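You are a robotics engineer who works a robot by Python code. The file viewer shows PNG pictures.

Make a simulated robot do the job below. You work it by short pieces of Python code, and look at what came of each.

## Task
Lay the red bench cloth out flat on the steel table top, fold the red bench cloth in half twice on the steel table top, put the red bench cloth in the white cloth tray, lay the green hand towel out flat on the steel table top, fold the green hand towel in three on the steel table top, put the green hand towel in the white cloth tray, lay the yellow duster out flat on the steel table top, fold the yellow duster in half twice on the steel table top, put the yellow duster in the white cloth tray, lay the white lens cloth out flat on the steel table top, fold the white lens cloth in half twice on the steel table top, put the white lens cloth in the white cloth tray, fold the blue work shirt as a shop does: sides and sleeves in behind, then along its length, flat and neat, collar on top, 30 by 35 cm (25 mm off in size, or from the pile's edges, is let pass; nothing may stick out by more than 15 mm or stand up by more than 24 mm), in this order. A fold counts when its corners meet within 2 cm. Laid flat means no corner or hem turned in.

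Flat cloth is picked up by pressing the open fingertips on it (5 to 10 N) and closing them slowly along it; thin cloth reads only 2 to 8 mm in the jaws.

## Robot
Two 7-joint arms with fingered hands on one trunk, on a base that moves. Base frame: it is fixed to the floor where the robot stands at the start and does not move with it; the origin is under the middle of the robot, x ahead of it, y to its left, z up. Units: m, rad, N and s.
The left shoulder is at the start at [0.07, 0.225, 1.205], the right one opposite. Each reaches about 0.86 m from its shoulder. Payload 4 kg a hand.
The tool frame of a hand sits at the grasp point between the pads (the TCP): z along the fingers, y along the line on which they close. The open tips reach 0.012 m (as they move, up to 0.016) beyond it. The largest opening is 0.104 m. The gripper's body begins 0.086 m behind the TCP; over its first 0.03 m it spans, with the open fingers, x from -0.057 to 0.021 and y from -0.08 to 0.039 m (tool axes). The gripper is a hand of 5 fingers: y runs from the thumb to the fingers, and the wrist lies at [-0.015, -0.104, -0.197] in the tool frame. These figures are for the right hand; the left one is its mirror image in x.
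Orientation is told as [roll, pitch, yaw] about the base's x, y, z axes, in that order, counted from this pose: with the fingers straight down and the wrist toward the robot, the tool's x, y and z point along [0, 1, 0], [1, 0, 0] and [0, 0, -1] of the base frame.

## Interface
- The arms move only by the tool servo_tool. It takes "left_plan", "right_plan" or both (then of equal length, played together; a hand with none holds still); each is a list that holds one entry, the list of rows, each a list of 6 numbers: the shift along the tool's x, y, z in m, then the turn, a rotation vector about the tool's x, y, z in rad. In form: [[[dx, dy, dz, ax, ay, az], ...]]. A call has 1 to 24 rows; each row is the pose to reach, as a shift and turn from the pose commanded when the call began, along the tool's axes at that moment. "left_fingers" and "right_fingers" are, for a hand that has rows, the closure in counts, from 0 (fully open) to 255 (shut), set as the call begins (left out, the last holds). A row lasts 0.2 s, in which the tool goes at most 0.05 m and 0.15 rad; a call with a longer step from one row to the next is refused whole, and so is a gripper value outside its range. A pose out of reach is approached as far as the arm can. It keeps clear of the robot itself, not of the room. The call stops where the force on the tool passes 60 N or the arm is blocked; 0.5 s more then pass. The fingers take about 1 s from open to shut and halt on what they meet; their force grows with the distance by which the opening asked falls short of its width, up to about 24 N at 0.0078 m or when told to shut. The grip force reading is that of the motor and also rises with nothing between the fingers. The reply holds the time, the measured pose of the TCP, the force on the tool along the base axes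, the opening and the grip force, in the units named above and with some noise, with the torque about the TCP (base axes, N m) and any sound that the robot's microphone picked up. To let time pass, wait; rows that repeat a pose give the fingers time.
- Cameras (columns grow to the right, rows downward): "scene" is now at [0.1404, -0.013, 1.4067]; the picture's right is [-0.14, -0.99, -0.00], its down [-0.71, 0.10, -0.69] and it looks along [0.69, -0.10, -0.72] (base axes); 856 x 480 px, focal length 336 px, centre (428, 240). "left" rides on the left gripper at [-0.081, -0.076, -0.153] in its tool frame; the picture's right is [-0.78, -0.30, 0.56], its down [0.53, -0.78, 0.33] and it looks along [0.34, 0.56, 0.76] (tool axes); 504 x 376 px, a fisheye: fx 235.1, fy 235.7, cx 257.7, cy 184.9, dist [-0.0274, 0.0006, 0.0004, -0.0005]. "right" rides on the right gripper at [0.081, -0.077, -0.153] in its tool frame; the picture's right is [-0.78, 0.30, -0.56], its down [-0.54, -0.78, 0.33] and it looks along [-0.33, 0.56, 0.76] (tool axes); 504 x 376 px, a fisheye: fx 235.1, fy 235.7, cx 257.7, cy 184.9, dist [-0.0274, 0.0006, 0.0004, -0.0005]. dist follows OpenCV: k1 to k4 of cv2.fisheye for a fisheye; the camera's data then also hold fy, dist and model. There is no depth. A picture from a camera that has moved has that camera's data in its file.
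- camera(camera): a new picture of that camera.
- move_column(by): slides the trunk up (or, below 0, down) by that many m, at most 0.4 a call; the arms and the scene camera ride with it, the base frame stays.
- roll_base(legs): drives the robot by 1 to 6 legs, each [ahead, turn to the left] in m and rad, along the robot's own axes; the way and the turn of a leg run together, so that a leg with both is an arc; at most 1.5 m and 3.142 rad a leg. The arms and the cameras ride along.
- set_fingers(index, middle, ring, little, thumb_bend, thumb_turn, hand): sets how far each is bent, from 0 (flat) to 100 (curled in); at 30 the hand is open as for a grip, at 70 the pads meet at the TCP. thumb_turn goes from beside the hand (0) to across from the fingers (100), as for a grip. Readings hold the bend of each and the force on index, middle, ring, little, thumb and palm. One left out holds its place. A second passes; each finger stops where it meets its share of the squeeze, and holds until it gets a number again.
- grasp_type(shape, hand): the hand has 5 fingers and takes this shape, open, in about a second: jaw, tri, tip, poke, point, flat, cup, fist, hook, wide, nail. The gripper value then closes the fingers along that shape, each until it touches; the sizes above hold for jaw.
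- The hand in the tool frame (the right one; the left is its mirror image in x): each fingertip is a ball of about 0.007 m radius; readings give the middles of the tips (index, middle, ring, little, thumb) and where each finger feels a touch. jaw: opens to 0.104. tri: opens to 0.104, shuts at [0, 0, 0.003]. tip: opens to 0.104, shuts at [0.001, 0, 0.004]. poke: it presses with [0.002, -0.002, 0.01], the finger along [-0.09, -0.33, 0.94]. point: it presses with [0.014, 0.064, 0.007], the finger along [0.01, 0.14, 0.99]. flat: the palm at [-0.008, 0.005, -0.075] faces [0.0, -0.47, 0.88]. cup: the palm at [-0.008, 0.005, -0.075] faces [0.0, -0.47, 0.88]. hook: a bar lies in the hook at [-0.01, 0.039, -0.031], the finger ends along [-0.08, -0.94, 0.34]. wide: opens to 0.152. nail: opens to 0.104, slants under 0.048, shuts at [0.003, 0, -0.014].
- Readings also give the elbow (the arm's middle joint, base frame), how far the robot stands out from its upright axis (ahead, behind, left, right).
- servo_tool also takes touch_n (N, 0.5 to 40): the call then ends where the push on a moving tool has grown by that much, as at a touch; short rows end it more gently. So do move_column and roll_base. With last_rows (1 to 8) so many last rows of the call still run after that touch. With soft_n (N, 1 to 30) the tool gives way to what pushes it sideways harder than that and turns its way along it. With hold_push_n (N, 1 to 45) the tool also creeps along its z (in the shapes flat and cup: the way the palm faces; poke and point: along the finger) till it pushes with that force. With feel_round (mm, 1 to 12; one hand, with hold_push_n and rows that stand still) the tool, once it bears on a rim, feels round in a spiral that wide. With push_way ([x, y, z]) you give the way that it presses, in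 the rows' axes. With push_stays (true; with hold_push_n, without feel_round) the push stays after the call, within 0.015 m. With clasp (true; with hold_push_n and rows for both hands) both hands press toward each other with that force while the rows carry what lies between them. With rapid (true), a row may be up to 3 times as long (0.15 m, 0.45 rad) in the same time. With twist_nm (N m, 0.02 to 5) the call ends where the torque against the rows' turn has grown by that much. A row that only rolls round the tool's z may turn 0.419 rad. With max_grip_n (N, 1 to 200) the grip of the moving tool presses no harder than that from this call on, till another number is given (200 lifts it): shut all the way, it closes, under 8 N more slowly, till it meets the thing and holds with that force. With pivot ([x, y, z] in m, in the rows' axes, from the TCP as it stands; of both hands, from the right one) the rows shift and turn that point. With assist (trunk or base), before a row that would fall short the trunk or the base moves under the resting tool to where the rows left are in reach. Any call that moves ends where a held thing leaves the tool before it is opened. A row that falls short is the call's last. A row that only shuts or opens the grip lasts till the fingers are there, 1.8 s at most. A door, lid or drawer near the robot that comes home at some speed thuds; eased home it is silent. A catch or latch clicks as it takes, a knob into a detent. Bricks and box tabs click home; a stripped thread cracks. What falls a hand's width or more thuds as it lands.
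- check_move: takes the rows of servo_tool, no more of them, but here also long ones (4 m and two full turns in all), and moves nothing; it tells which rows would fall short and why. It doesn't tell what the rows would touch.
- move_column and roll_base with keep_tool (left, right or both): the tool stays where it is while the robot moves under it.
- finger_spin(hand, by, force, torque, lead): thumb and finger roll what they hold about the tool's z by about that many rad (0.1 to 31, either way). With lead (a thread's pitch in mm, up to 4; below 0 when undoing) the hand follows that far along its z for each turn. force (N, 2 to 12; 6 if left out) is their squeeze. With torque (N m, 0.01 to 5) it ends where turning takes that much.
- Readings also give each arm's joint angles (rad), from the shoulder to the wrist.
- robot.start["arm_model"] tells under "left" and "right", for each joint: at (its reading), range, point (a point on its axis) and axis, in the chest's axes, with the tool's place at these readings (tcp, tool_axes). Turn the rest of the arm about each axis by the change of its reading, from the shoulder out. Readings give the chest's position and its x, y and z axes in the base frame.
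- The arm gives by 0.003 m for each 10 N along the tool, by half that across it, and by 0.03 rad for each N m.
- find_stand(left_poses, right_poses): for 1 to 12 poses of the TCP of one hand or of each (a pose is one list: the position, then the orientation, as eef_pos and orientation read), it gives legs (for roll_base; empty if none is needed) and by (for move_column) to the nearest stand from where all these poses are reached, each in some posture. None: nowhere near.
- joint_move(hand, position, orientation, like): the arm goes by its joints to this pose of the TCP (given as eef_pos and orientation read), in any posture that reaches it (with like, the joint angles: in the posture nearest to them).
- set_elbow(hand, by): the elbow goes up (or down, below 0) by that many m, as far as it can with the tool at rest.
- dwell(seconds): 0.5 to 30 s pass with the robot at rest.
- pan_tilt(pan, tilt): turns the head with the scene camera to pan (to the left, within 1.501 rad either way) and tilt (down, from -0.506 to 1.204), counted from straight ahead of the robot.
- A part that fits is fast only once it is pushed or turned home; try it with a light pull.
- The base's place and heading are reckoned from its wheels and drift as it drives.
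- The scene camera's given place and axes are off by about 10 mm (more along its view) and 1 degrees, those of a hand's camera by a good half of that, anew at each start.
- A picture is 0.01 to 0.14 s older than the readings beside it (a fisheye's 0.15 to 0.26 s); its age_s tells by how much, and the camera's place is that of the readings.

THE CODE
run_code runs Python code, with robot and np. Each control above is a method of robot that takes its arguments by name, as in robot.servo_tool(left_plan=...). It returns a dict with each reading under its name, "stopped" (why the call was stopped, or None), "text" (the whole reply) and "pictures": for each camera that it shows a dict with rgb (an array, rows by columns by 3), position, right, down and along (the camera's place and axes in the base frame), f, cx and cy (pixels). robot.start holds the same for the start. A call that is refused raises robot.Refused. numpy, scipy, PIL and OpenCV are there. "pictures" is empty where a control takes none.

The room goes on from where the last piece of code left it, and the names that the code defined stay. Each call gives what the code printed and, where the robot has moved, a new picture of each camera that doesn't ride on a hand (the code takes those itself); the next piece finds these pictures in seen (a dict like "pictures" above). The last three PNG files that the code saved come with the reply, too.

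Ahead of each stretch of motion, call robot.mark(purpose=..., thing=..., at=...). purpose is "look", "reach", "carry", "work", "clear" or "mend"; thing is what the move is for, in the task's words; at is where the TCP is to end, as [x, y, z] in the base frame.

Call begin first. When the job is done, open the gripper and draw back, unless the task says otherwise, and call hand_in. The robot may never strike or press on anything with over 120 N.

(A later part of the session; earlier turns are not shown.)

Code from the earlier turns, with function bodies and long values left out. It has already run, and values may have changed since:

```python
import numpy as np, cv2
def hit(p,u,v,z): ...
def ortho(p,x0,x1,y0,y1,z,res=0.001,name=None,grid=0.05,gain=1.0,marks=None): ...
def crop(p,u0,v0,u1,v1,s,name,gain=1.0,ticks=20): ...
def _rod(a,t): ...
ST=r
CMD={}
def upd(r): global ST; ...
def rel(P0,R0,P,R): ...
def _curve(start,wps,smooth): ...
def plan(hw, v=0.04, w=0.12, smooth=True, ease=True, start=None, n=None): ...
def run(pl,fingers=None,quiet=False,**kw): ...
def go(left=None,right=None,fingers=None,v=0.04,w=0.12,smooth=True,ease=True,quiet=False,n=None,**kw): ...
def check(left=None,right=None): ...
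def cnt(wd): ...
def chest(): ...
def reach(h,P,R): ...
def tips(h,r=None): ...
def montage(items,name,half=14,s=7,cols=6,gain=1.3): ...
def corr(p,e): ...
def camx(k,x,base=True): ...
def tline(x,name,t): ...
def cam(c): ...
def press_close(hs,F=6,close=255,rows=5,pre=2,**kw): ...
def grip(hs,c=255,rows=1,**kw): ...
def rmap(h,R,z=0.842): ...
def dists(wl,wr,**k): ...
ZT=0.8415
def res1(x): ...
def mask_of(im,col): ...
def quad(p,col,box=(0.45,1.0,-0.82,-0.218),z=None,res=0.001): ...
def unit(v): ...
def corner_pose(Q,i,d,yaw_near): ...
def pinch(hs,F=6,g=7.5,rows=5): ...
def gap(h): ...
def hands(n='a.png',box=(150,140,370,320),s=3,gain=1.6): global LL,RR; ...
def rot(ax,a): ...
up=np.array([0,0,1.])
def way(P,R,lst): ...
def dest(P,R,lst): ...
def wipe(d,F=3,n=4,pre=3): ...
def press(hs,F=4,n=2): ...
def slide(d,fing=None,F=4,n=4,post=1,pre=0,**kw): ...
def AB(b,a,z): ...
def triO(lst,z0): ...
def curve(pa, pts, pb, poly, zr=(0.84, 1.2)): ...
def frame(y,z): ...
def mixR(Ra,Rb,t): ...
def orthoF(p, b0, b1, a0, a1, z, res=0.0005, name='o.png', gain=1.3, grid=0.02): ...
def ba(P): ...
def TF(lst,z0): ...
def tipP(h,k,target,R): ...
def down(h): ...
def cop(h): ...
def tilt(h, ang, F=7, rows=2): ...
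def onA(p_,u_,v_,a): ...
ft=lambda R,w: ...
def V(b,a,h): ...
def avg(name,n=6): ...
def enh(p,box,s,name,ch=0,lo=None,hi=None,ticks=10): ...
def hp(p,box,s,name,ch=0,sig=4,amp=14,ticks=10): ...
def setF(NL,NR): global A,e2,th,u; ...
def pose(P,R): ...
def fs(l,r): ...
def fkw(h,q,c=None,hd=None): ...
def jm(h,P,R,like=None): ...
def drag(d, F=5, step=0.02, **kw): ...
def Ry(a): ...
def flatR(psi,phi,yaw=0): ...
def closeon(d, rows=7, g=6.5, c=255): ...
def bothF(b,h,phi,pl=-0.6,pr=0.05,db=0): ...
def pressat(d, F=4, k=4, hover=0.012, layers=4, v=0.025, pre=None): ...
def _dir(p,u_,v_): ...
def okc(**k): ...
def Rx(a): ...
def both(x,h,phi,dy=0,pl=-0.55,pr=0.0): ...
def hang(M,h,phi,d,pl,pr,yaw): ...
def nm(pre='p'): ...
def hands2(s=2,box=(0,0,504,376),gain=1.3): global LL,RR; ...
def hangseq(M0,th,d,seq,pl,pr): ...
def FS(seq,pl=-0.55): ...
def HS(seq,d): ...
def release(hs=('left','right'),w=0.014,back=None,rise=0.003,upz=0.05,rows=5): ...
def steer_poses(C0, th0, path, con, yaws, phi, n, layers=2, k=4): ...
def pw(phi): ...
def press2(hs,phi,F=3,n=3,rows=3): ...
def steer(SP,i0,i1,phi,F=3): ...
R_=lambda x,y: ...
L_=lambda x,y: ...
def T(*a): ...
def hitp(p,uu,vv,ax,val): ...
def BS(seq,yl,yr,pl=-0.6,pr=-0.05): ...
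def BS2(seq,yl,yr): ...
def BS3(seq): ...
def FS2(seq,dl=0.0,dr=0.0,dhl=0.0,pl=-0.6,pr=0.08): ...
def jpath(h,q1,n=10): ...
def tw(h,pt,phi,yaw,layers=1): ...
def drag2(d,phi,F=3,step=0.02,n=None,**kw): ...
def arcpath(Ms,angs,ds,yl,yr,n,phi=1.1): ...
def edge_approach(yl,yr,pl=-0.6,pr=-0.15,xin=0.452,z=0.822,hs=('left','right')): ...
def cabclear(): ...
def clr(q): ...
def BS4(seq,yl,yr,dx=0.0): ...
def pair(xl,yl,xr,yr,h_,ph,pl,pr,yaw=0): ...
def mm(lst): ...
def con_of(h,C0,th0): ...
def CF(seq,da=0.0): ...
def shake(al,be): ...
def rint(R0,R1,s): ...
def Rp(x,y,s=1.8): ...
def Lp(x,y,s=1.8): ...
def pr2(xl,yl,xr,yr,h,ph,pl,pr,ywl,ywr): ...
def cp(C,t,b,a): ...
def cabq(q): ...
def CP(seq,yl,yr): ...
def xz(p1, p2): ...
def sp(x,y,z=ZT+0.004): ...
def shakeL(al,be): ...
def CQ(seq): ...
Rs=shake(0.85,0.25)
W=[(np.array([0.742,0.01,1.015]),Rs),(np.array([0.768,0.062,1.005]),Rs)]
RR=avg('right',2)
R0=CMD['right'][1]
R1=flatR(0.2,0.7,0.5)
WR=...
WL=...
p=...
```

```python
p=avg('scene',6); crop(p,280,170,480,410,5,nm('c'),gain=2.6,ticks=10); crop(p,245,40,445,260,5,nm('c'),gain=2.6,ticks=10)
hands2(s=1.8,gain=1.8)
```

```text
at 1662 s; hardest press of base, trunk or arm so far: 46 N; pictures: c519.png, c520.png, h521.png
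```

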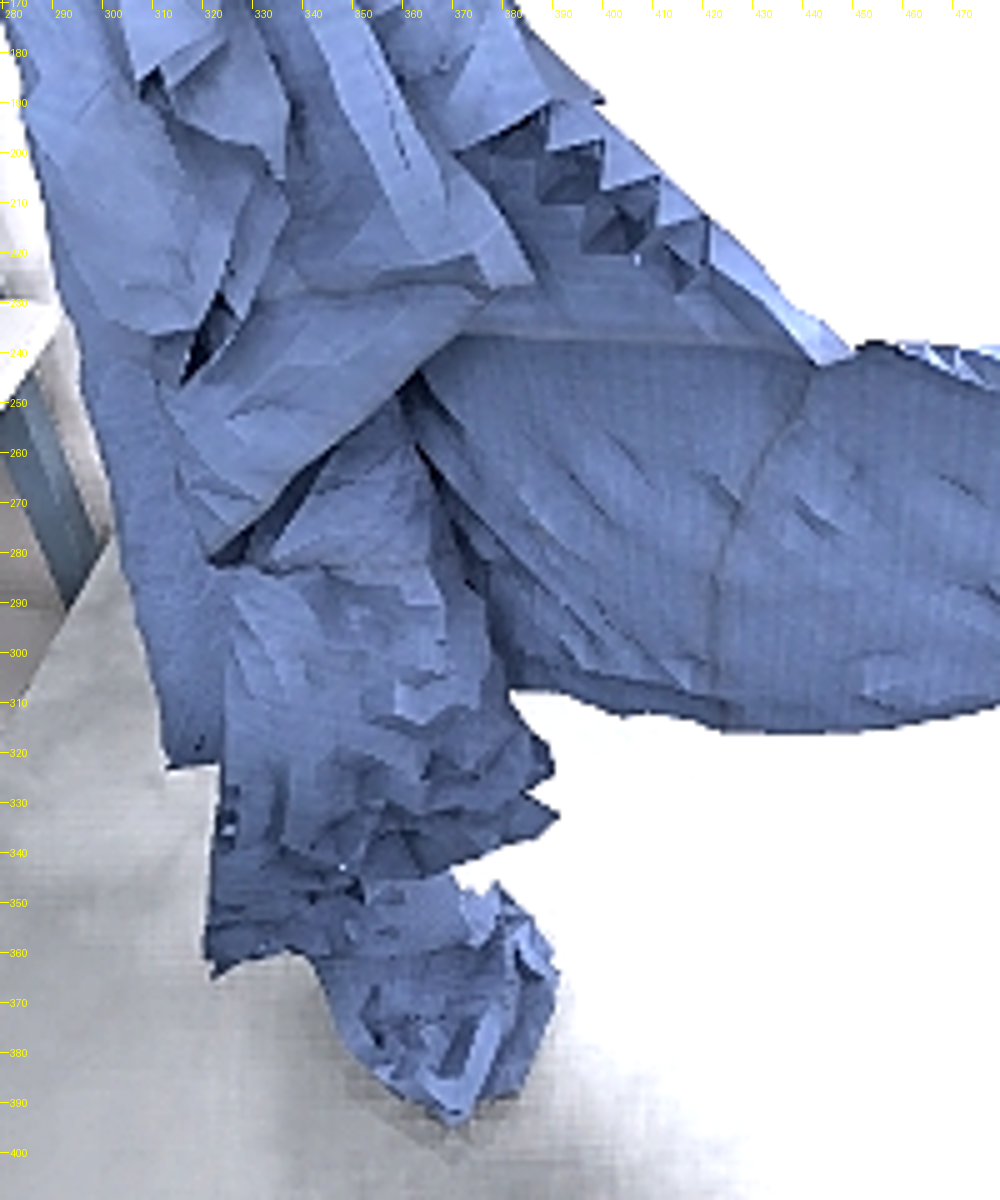

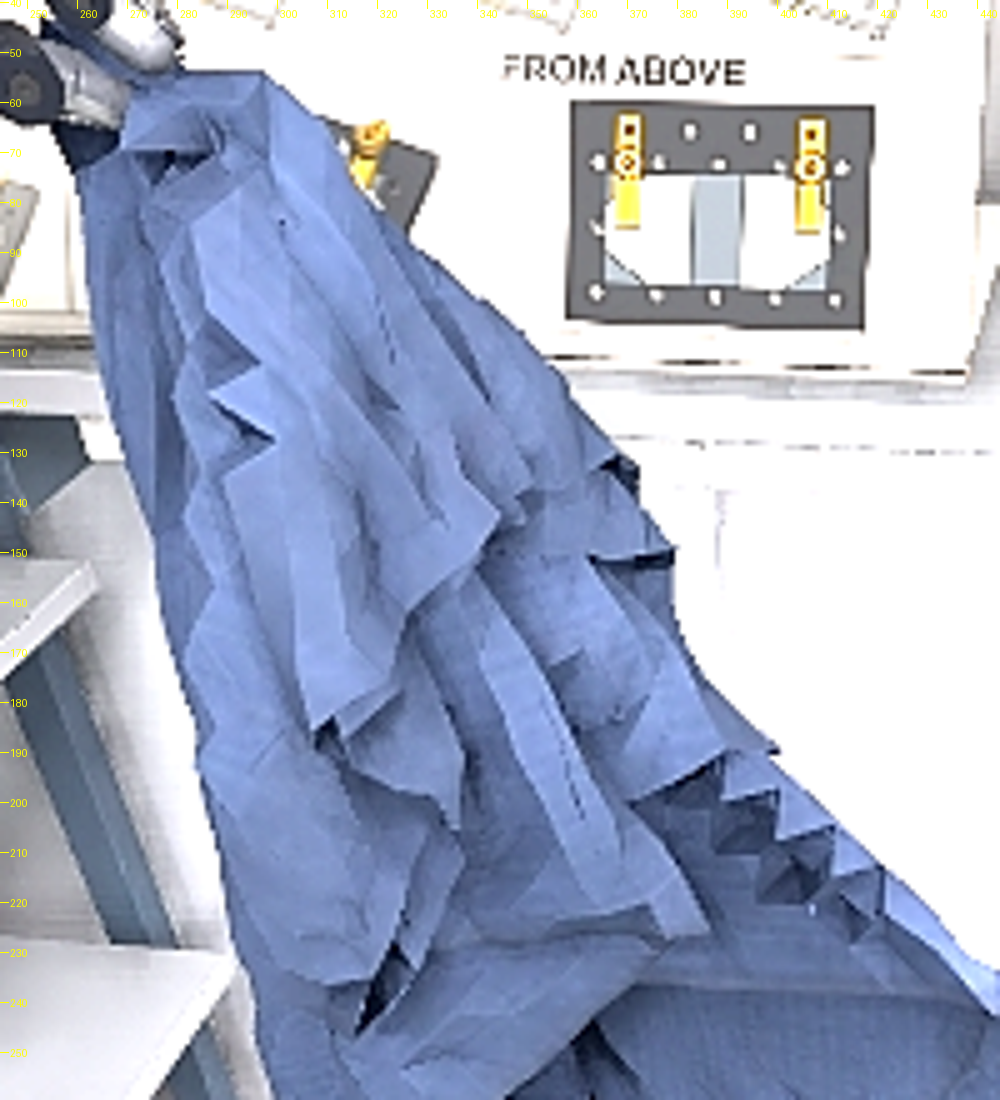

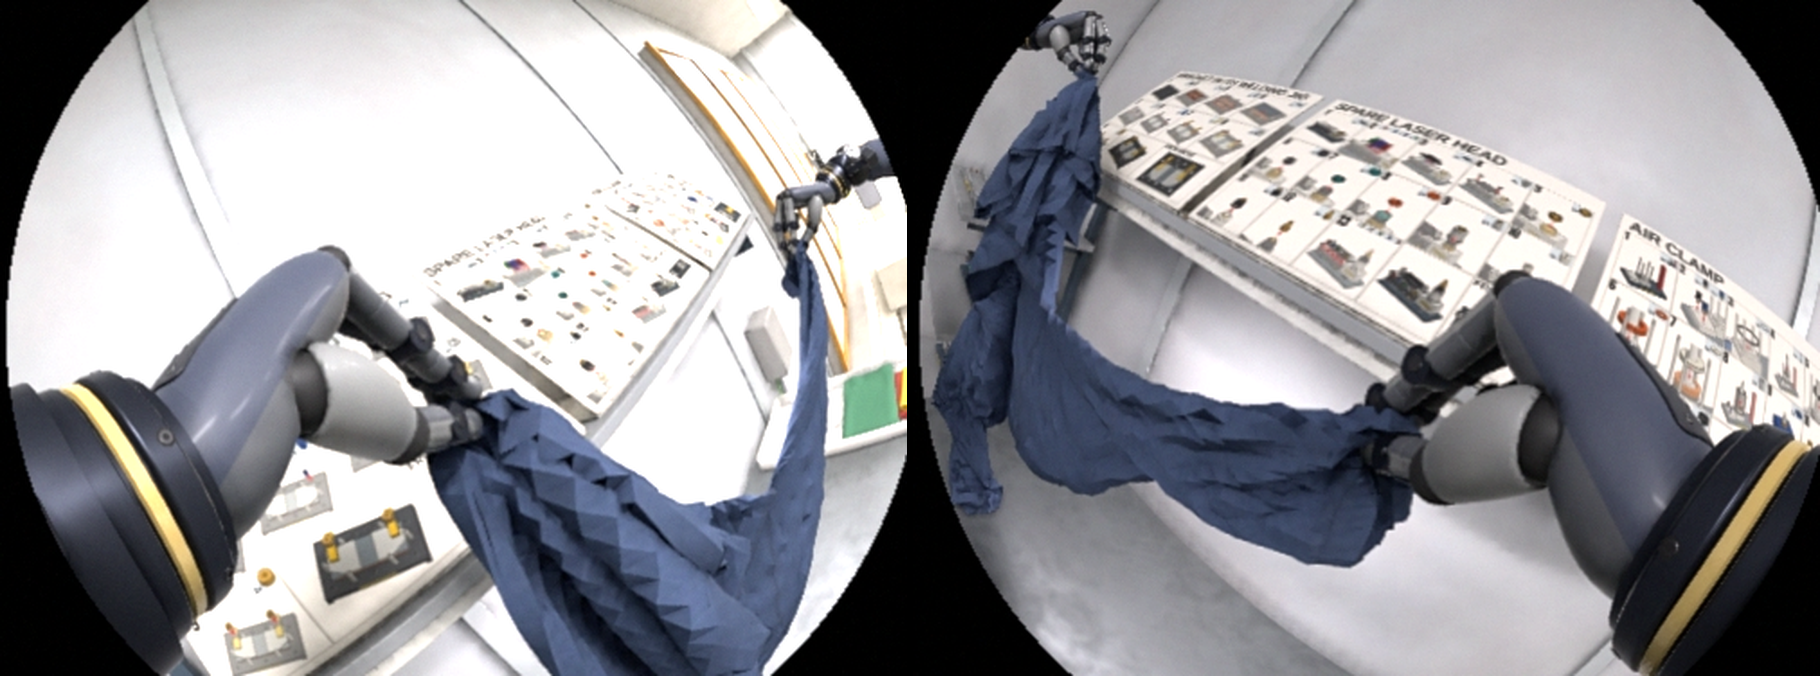

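```python
WL=[(np.array([0.79,0.20,1.36]),flatR(0,0.75,-0.7)),(np.array([0.86,0.08,1.18]),flatR(0,0.95,-0.5)),(np.array([0.91,-0.02,1.04]),flatR(0,1.15,-0.4))]
WR=[(np.array([0.74,-0.30,1.36]),flatR(0.2,0.7,0.45)),(np.array([0.73,-0.33,1.30]),flatR(0.2,0.75,0.4)),(np.array([0.72,-0.36,1.25]),flatR(0.2,0.8,0.35))]
if okc(left=WL,right=WR):
    go(left=WL,right=WR,v=0.035)
    robot.mark(purpose='clear',thing='blue work shirt',at=[0.80,0.25,1.15])
    go(left=[(np.array([0.91,-0.015,1.05]),flatR(0,1.3,-0.4)),(np.array([0.89,0.02,1.11]),flatR(0,1.3,-0.35))],fingers={'left':cnt(0.07)},v=0.02,w=0.05)
    upd(robot.pan_tilt(pan=0.0,tilt=1.0))
    hands2(s=1.8,gain=1.6)
else: check(left=WL,right=WR)
```

```text
left p [0.9098, -0.0232, 1.0418] o [0.001, -0.425, -0.396] F [0.0, 0.2, 0.0] w 0.0 gf 11.9 ff [0.1, 0.1, 0.0, 0.0, 0.0, 0.1] el [0.5086, 0.2525, 1.1871]
right p [0.7186, -0.3618, 1.251] o [0.196, -0.768, 0.352] F [0.3, 1.1, -0.1] w 0.0002 gf 14.4 ff [0.1, 0.1, 0.0, 0.1, 0.1, 0.1] el [0.2357, -0.4595, 1.2757]
t 1666.4 stopped None 
left p [0.8879, 0.0169, 1.1097] o [-0.002, -0.273, -0.342] F [0.8, 0.3, 0.1] w 0.0728 gf 0.2 ff [0.0, 0.0, 0.1, 0.1, 0.0, 0.1] el [0.536, 0.3018, 1.2196]
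t 1668.8 stopped None
at 1670 s; hardest press of base, trunk or arm so far: 46 N; pictures: scene, h522.png
```

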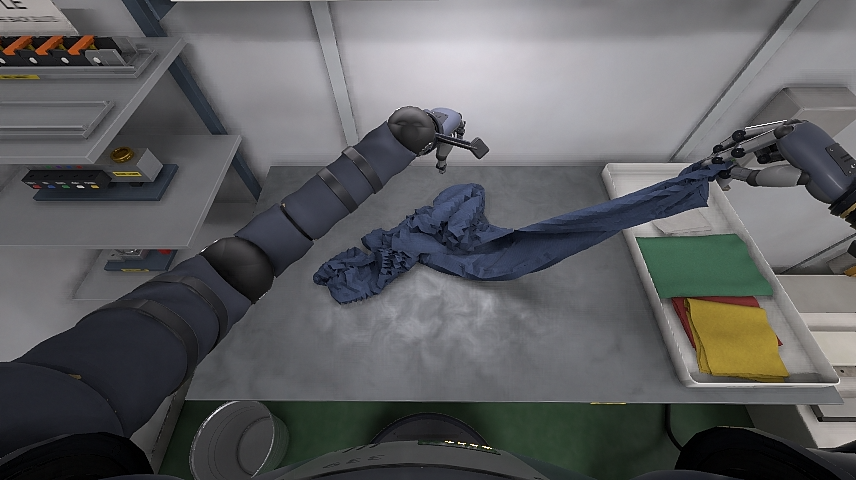

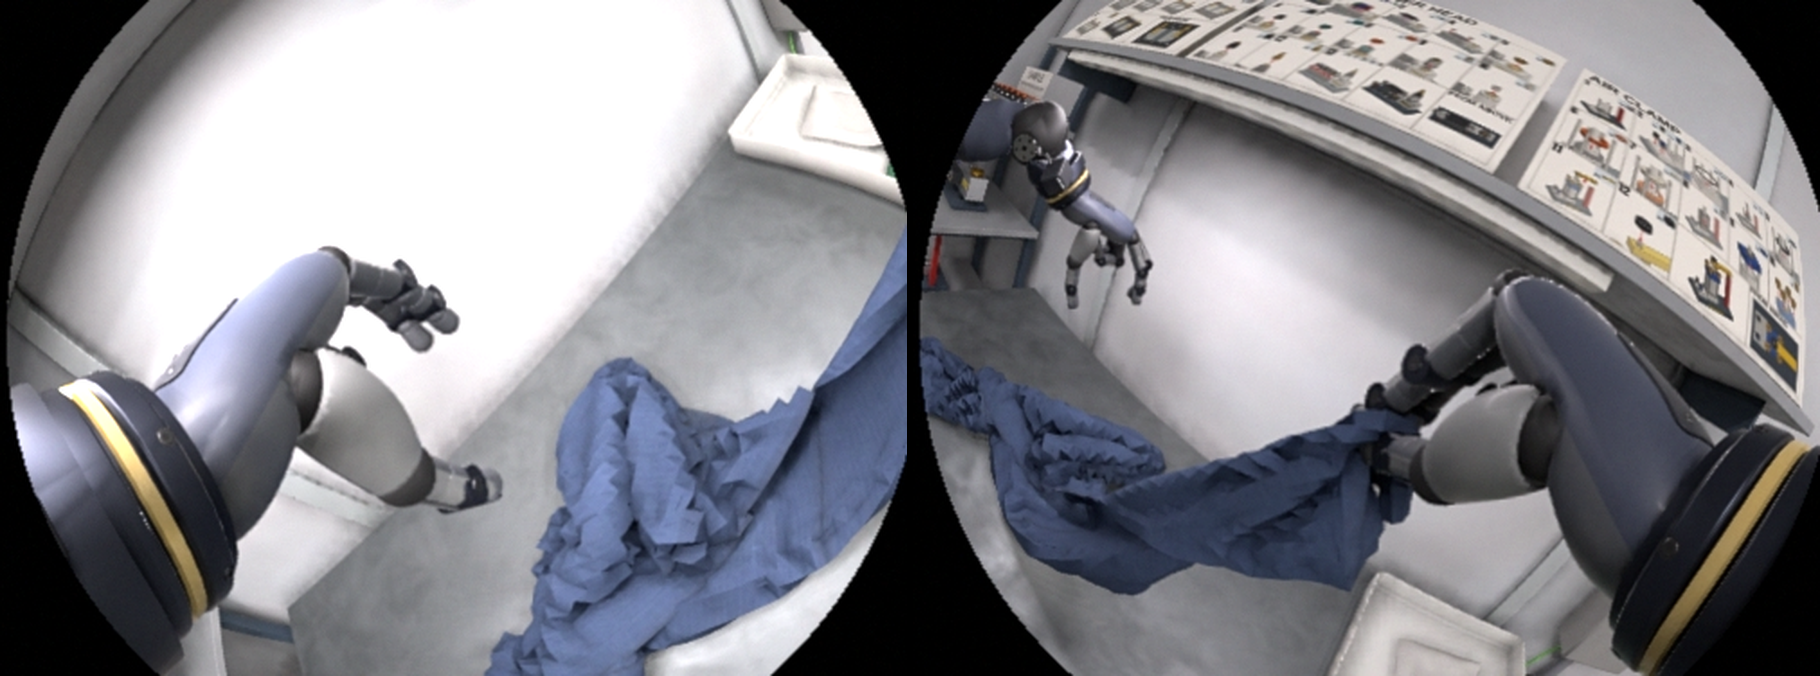

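```python
import inspect
S=avg('scene',4)
crop(S,100,60,756,480,2,nm('c'),gain=1.8,ticks=50) if False else None
from PIL import Image
Image.fromarray(np.clip(S['rgb'].astype(float)*1.6,0,255).astype(np.uint8)).resize((1712,960),Image.LANCZOS).save(nm('c'))
hands2(s=1.8,gain=1.6)
print(ST['left_eef_pos'],ST['right_eef_pos'],ST['left_force'],ST['right_force'],gap('left'),gap('right'))
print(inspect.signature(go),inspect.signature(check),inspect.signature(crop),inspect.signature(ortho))
print([k for k in ST.keys()])
```

```text
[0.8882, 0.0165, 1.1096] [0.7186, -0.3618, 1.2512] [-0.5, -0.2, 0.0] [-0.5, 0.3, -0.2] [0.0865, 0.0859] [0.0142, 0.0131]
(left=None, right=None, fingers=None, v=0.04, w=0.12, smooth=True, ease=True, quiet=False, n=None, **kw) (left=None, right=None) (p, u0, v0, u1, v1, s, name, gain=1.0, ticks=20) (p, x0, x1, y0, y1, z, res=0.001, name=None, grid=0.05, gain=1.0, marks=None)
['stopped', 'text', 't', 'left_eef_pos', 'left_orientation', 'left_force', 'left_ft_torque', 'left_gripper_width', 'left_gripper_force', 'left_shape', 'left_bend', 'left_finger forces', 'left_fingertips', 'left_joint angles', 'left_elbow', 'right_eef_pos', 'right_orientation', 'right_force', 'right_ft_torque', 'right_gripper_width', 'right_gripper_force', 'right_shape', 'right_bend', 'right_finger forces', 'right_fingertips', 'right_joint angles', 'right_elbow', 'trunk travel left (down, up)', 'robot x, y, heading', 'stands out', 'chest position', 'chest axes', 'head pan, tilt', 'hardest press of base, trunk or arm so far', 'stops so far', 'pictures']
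at 1670 s; hardest press of base, trunk or arm so far: 46 N; pictures: c523.png, h524.png
```

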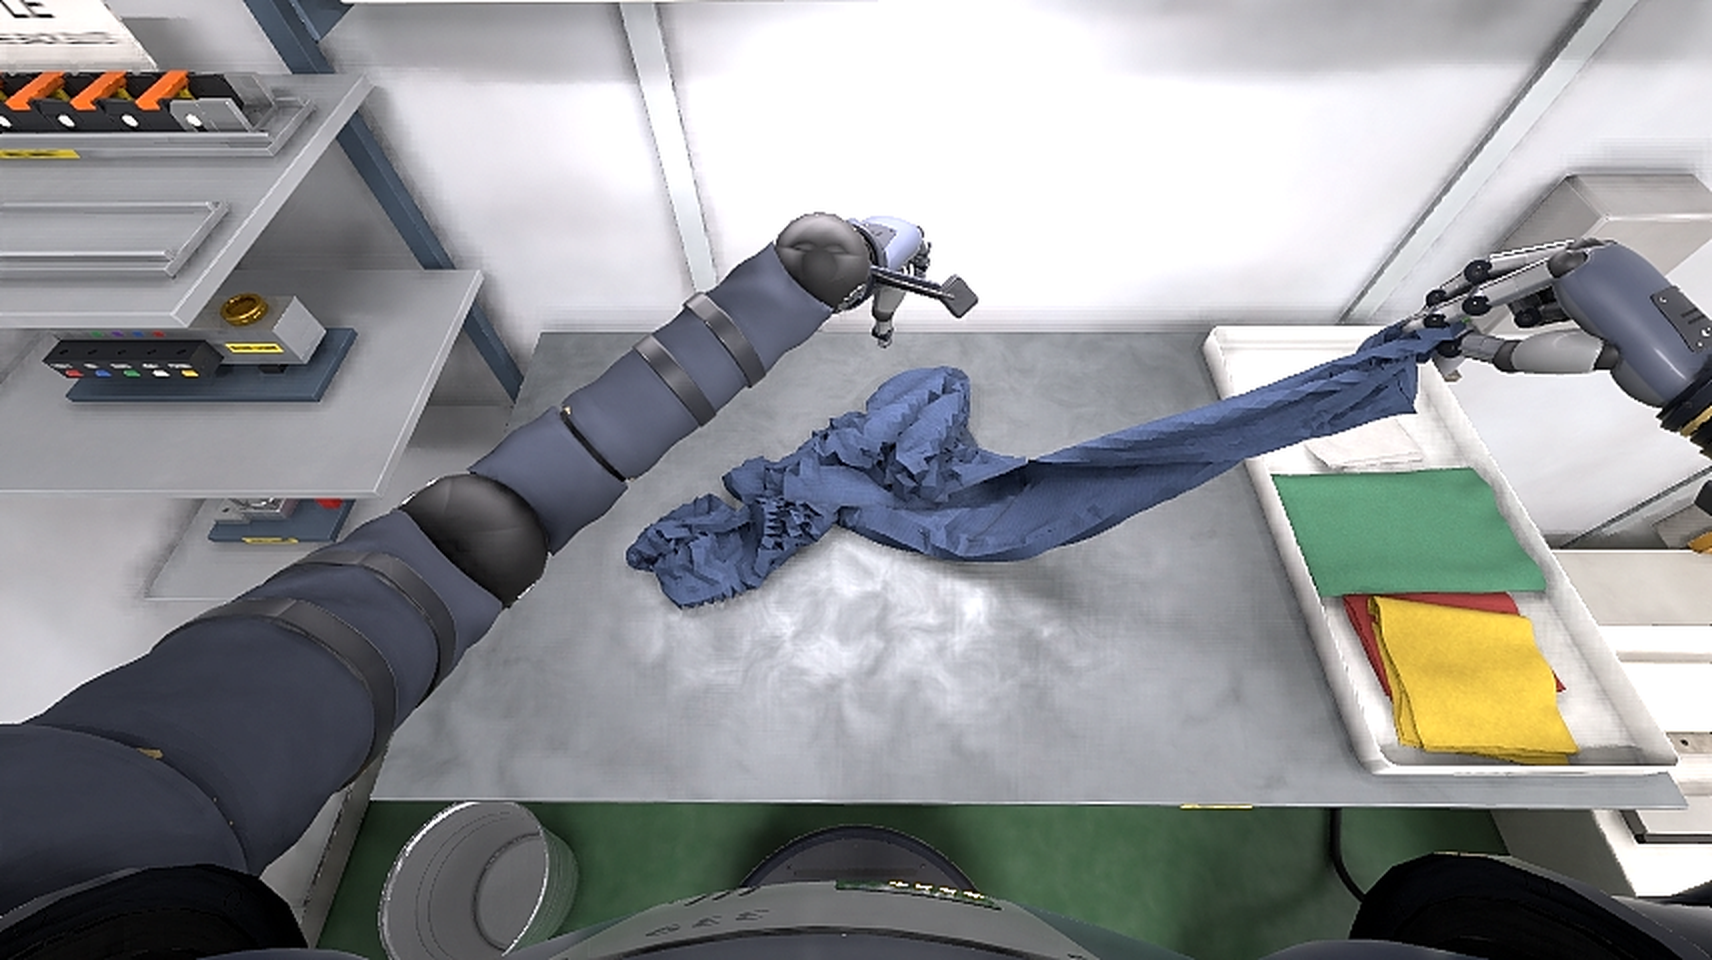

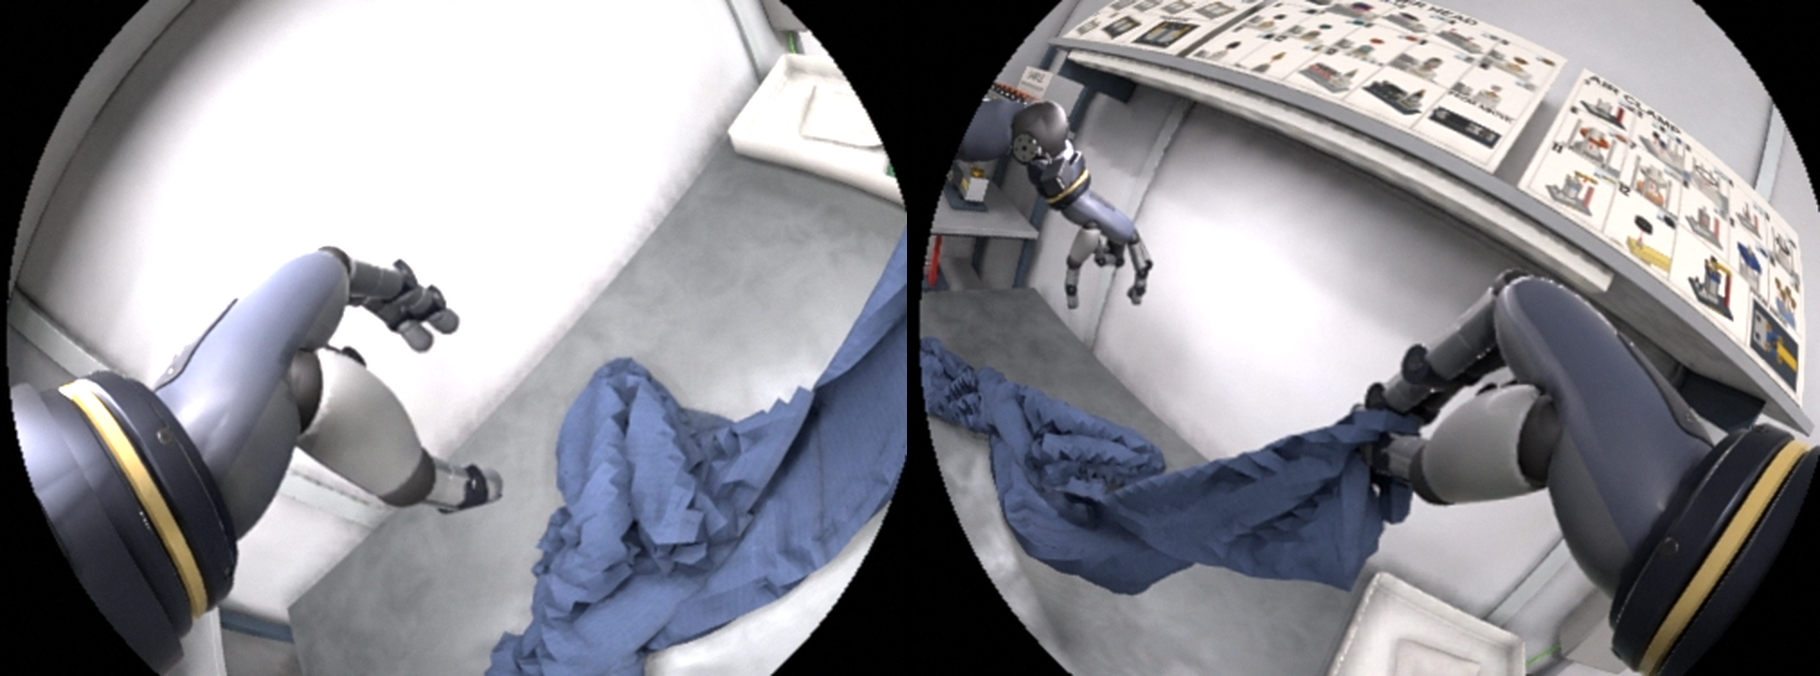

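```python
S=avg('scene',8)
crop(S,300,170,520,320,7,nm('c'),gain=2.4,ticks=20)
ortho(S,0.6,1.1,-0.15,0.45,ZT+0.02,res=0.0005,name=nm('o'),grid=0.05,gain=2.4)
```

```text
at 1670 s; hardest press of base, trunk or arm so far: 46 N; pictures: c525.png, o526.png
```

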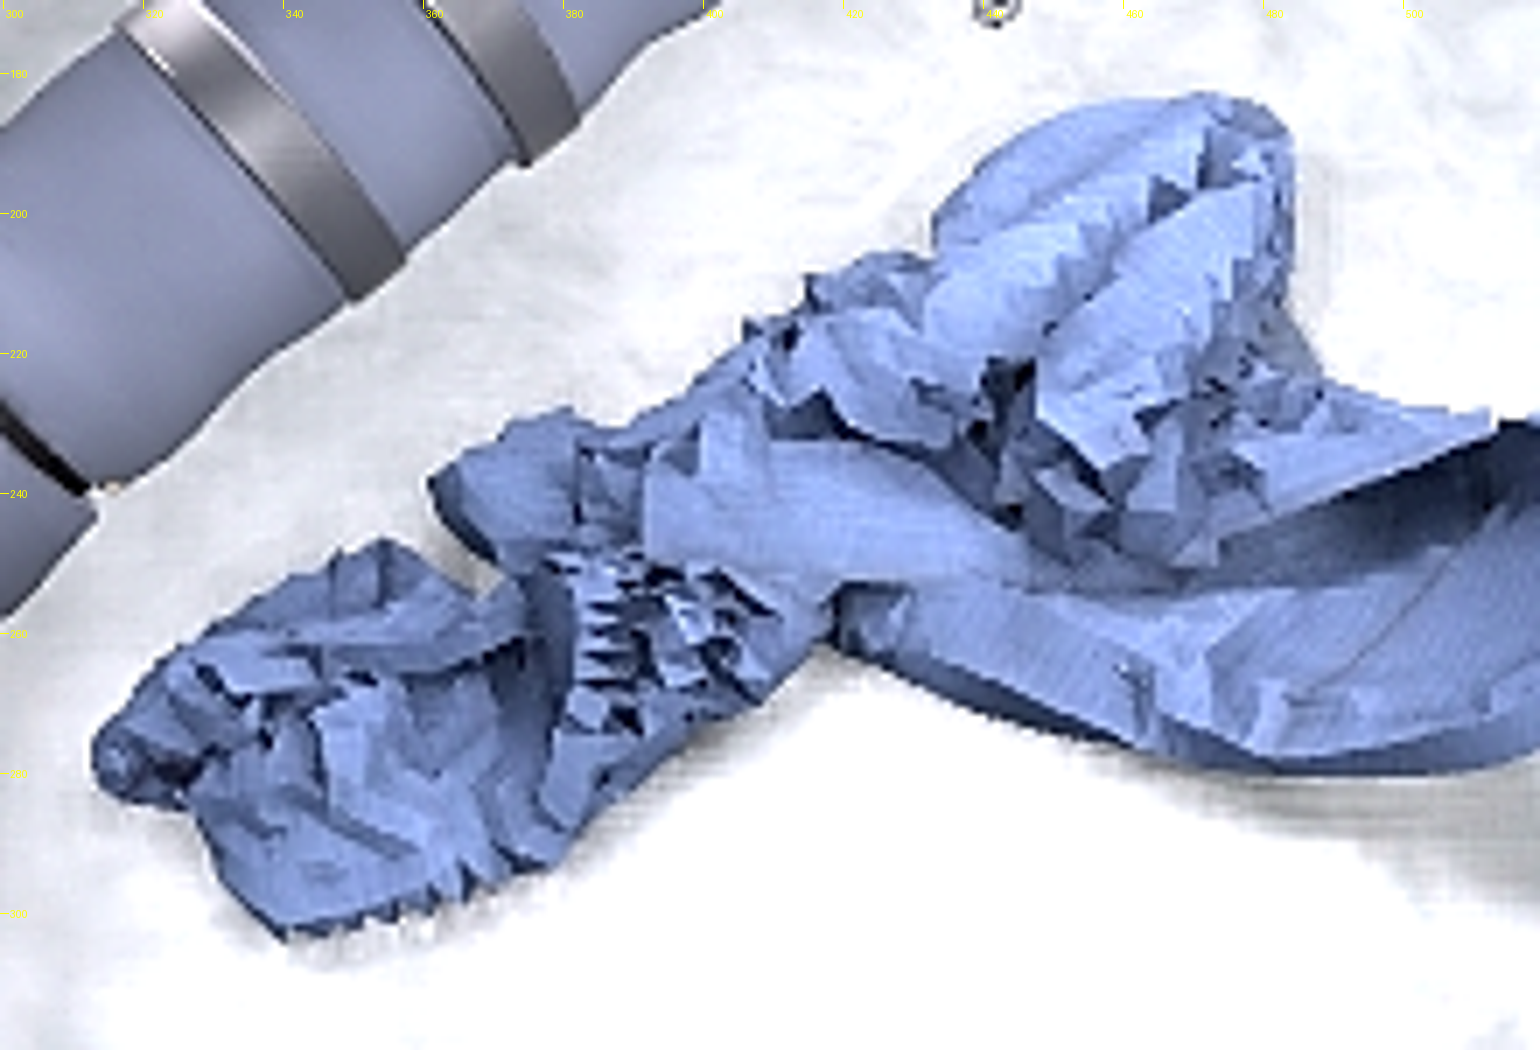

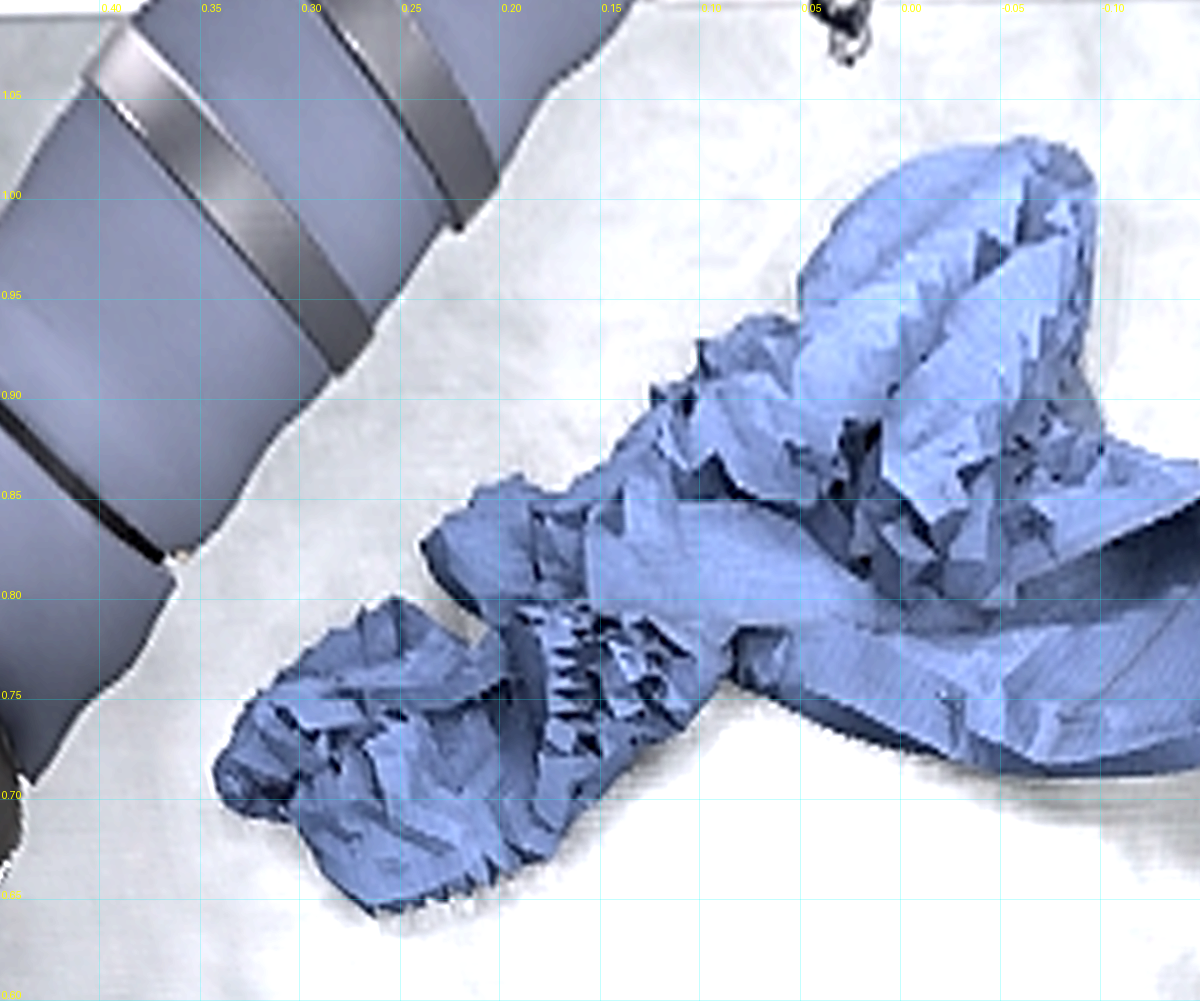

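```python
robot.mark(purpose='reach',thing='blue work shirt',at=[0.69,0.29,0.86])
tgt=[(np.array([0.74,0.33,1.03]),flatR(0,1.35,-0.3))]
print(okc(left=tgt))
if okc(left=tgt):
    go(left=tgt,fingers={'left':cnt(0.07)},v=0.04)
LL=avg('left',4)
crop(LL,100,100,504,376,4,nm('c'),gain=2.0,ticks=20)
S=avg('scene',2); crop(S,200,120,560,360,4,nm('c'),gain=2.0,ticks=20)
```

```text
True
left p [0.7378, 0.3282, 1.0291] o [-0.006, -0.225, -0.297] F [-0.7, -0.4, -0.4] w 0.0728 gf 0.0 ff [0.0, 0.1, 0.1, 0.0, 0.0, 0.0] el [0.347, 0.5538, 1.2535]
t 1672.6 stopped None
at 1673 s; hardest press of base, trunk or arm so far: 46 N; pictures: scene, c527.png, c528.png
```

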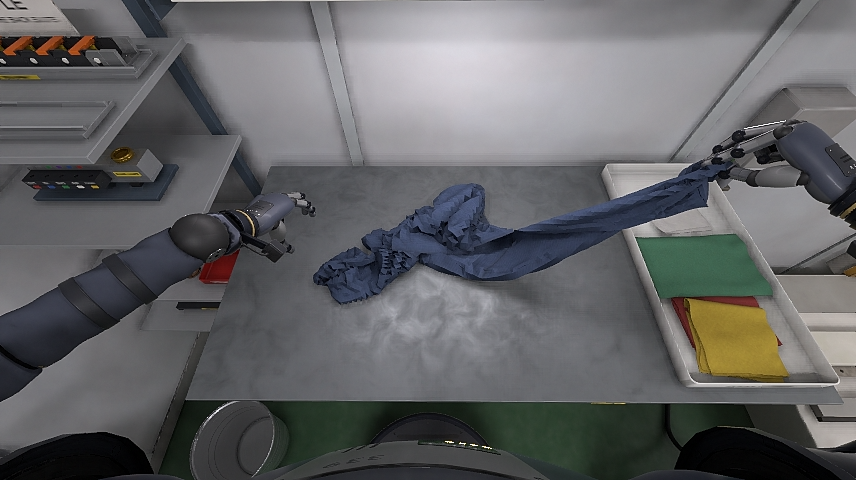

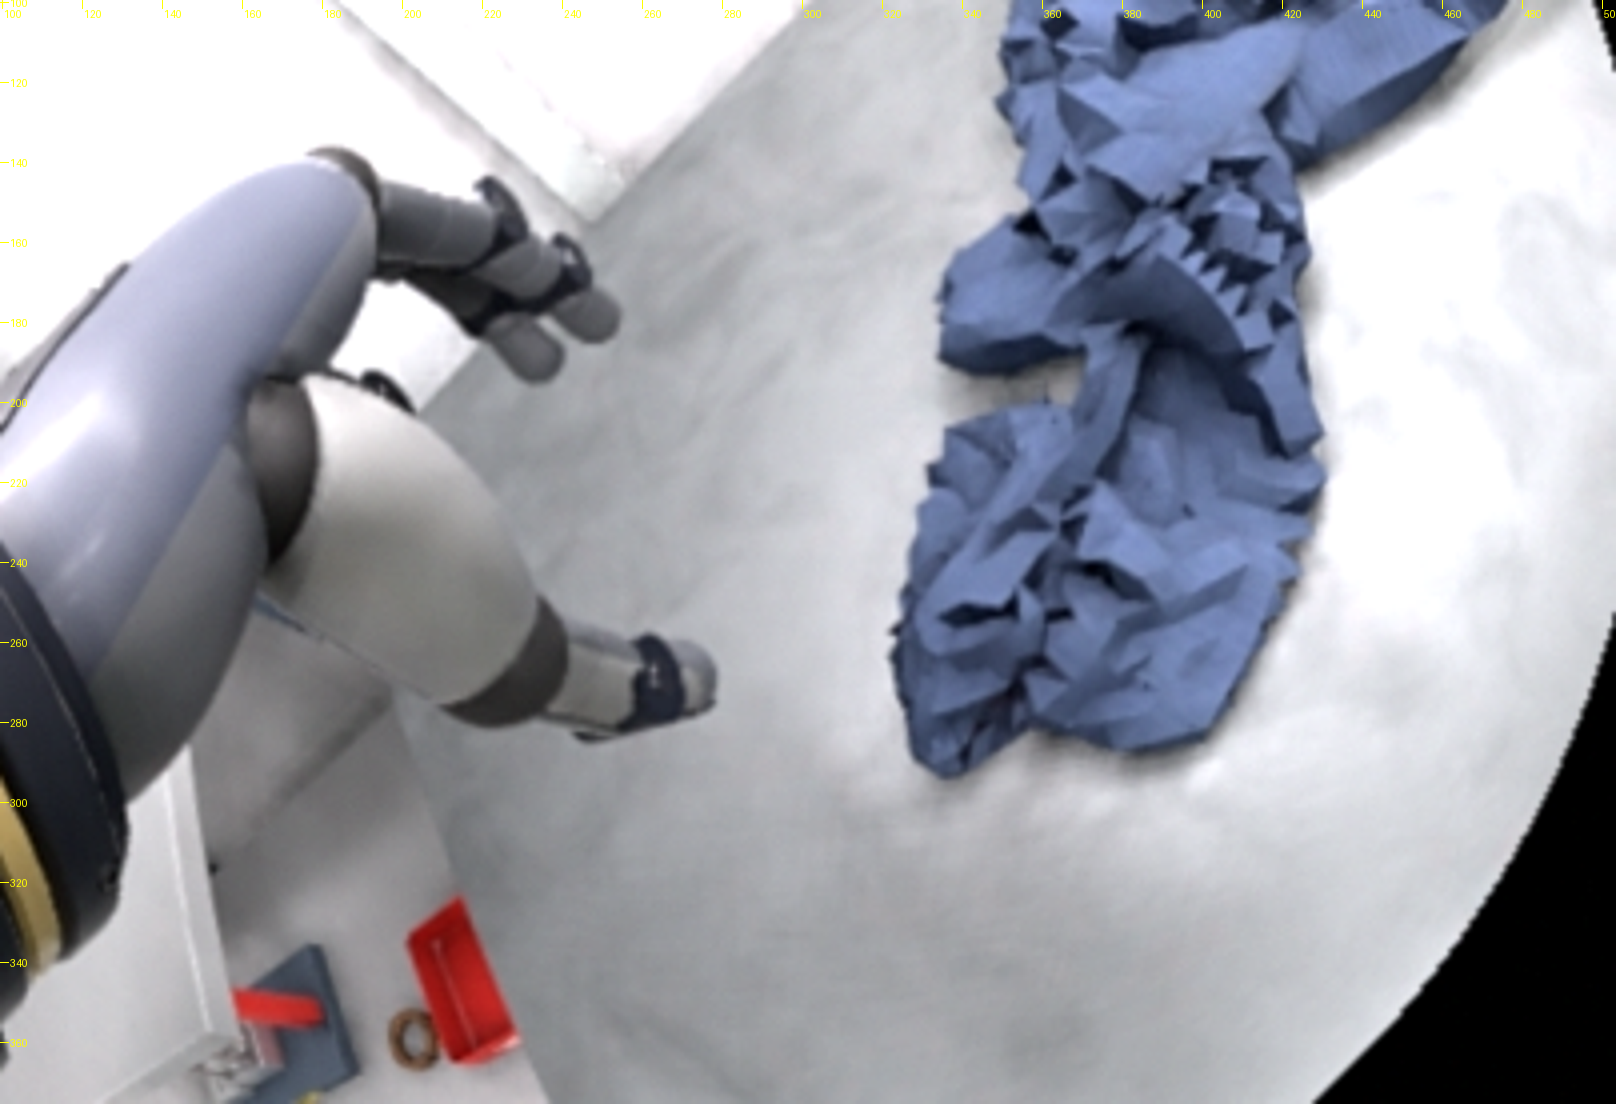

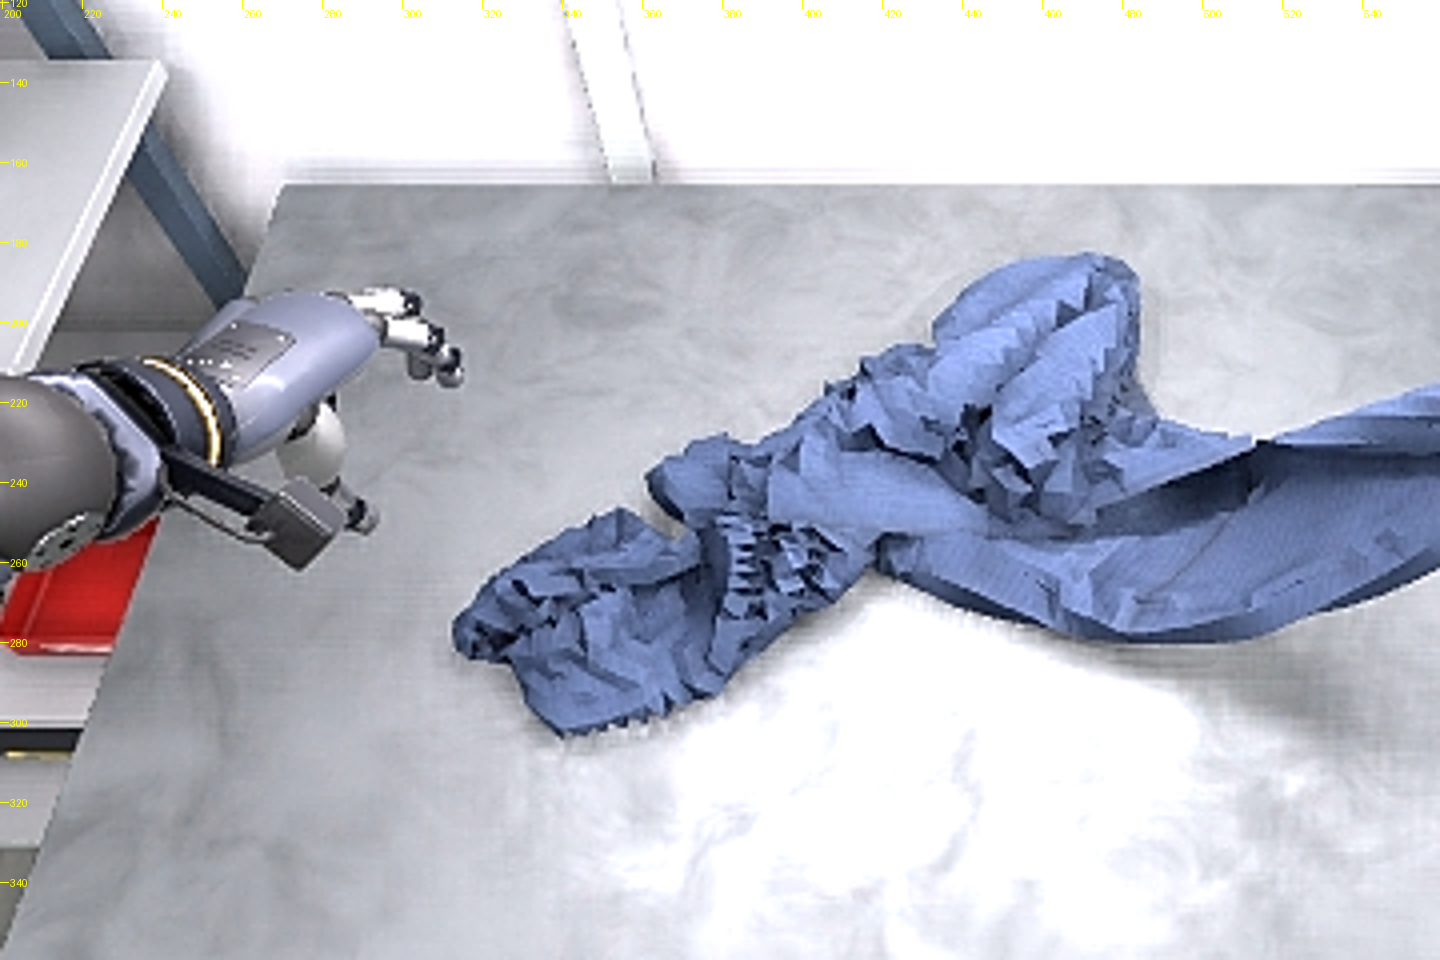

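```python
T((S,314,281),(LL,337,292)); T((S,339,303),(LL,401,283)); T((S,354,247),(LL,336,207)); T((S,361,238),(LL,335,188)); T((S,326,284),(LL,357,280))
print(hit(LL,337,275,ZT+0.02),hit(S,320,277,ZT+0.02))
print(ST['left_fingertips'])
```

```text
[0.6984 0.3378 0.8633] [0.0013, 0.0013]
[0.6479 0.2696 0.8521] [0.0006, 0.0006]
[0.8122 0.2592 0.8428] [0.0001, 0.0001]
[0.8286 0.2393 0.8606] [0.0009, 0.0009]
[0.6937 0.3085 0.8579] [0.001, 0.001]
[0.7171 0.3248 0.8615] [0.7116 0.3253 0.8615]
[[-0.0096, 0.0424, 0.0038], [0.0099, 0.0417, 0.0041], [0.0254, -0.0074, -0.0558], [0.0354, -0.0086, -0.0616], [-0.0003, -0.0436, 0.0026]]
at 1673 s; hardest press of base, trunk or arm so far: 46 N; pictures: none, as the robot has not moved
```

```python
Rg=flatR(0,1.5,-0.3)
Pg=np.array([0.716,0.318,ZT+0.016])
pl=[(Pg+up*0.06,Rg),(Pg,Rg)]
print(okc(left=pl))
if okc(left=pl):
    go(left=pl,v=0.035)
    closeon({'left':[Pg-up*0.001]},rows=9,g=14)
LL=avg('left',2); crop(LL,100,100,504,376,3,nm('c'),gain=2.0,ticks=20)
```

```text
True
left p [0.7149, 0.3178, 0.8563] o [-0.001, -0.072, -0.298] F [-0.7, 0.3, -0.7] w 0.0728 gf 0.0 ff [0.0, 0.1, 0.0, 0.1, 0.1, 0.0] el [0.3643, 0.4943, 1.1859]
t 1674.6 stopped None 
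left p [0.7134, 0.3158, 0.8573] o [-0.001, -0.072, -0.298] F [0.6, -1.3, 1.8] w 0.0001 gf 14.2 ff [0.0, 0.0, 0.0, 0.1, 0.1, 0.1] el [0.3608, 0.4908, 1.1863]
t 1678.2 stopped None 
left gap [0.0161, 0.0175]
at 1678 s; hardest press of base, trunk or arm so far: 46 N; pictures: scene, c529.png
```

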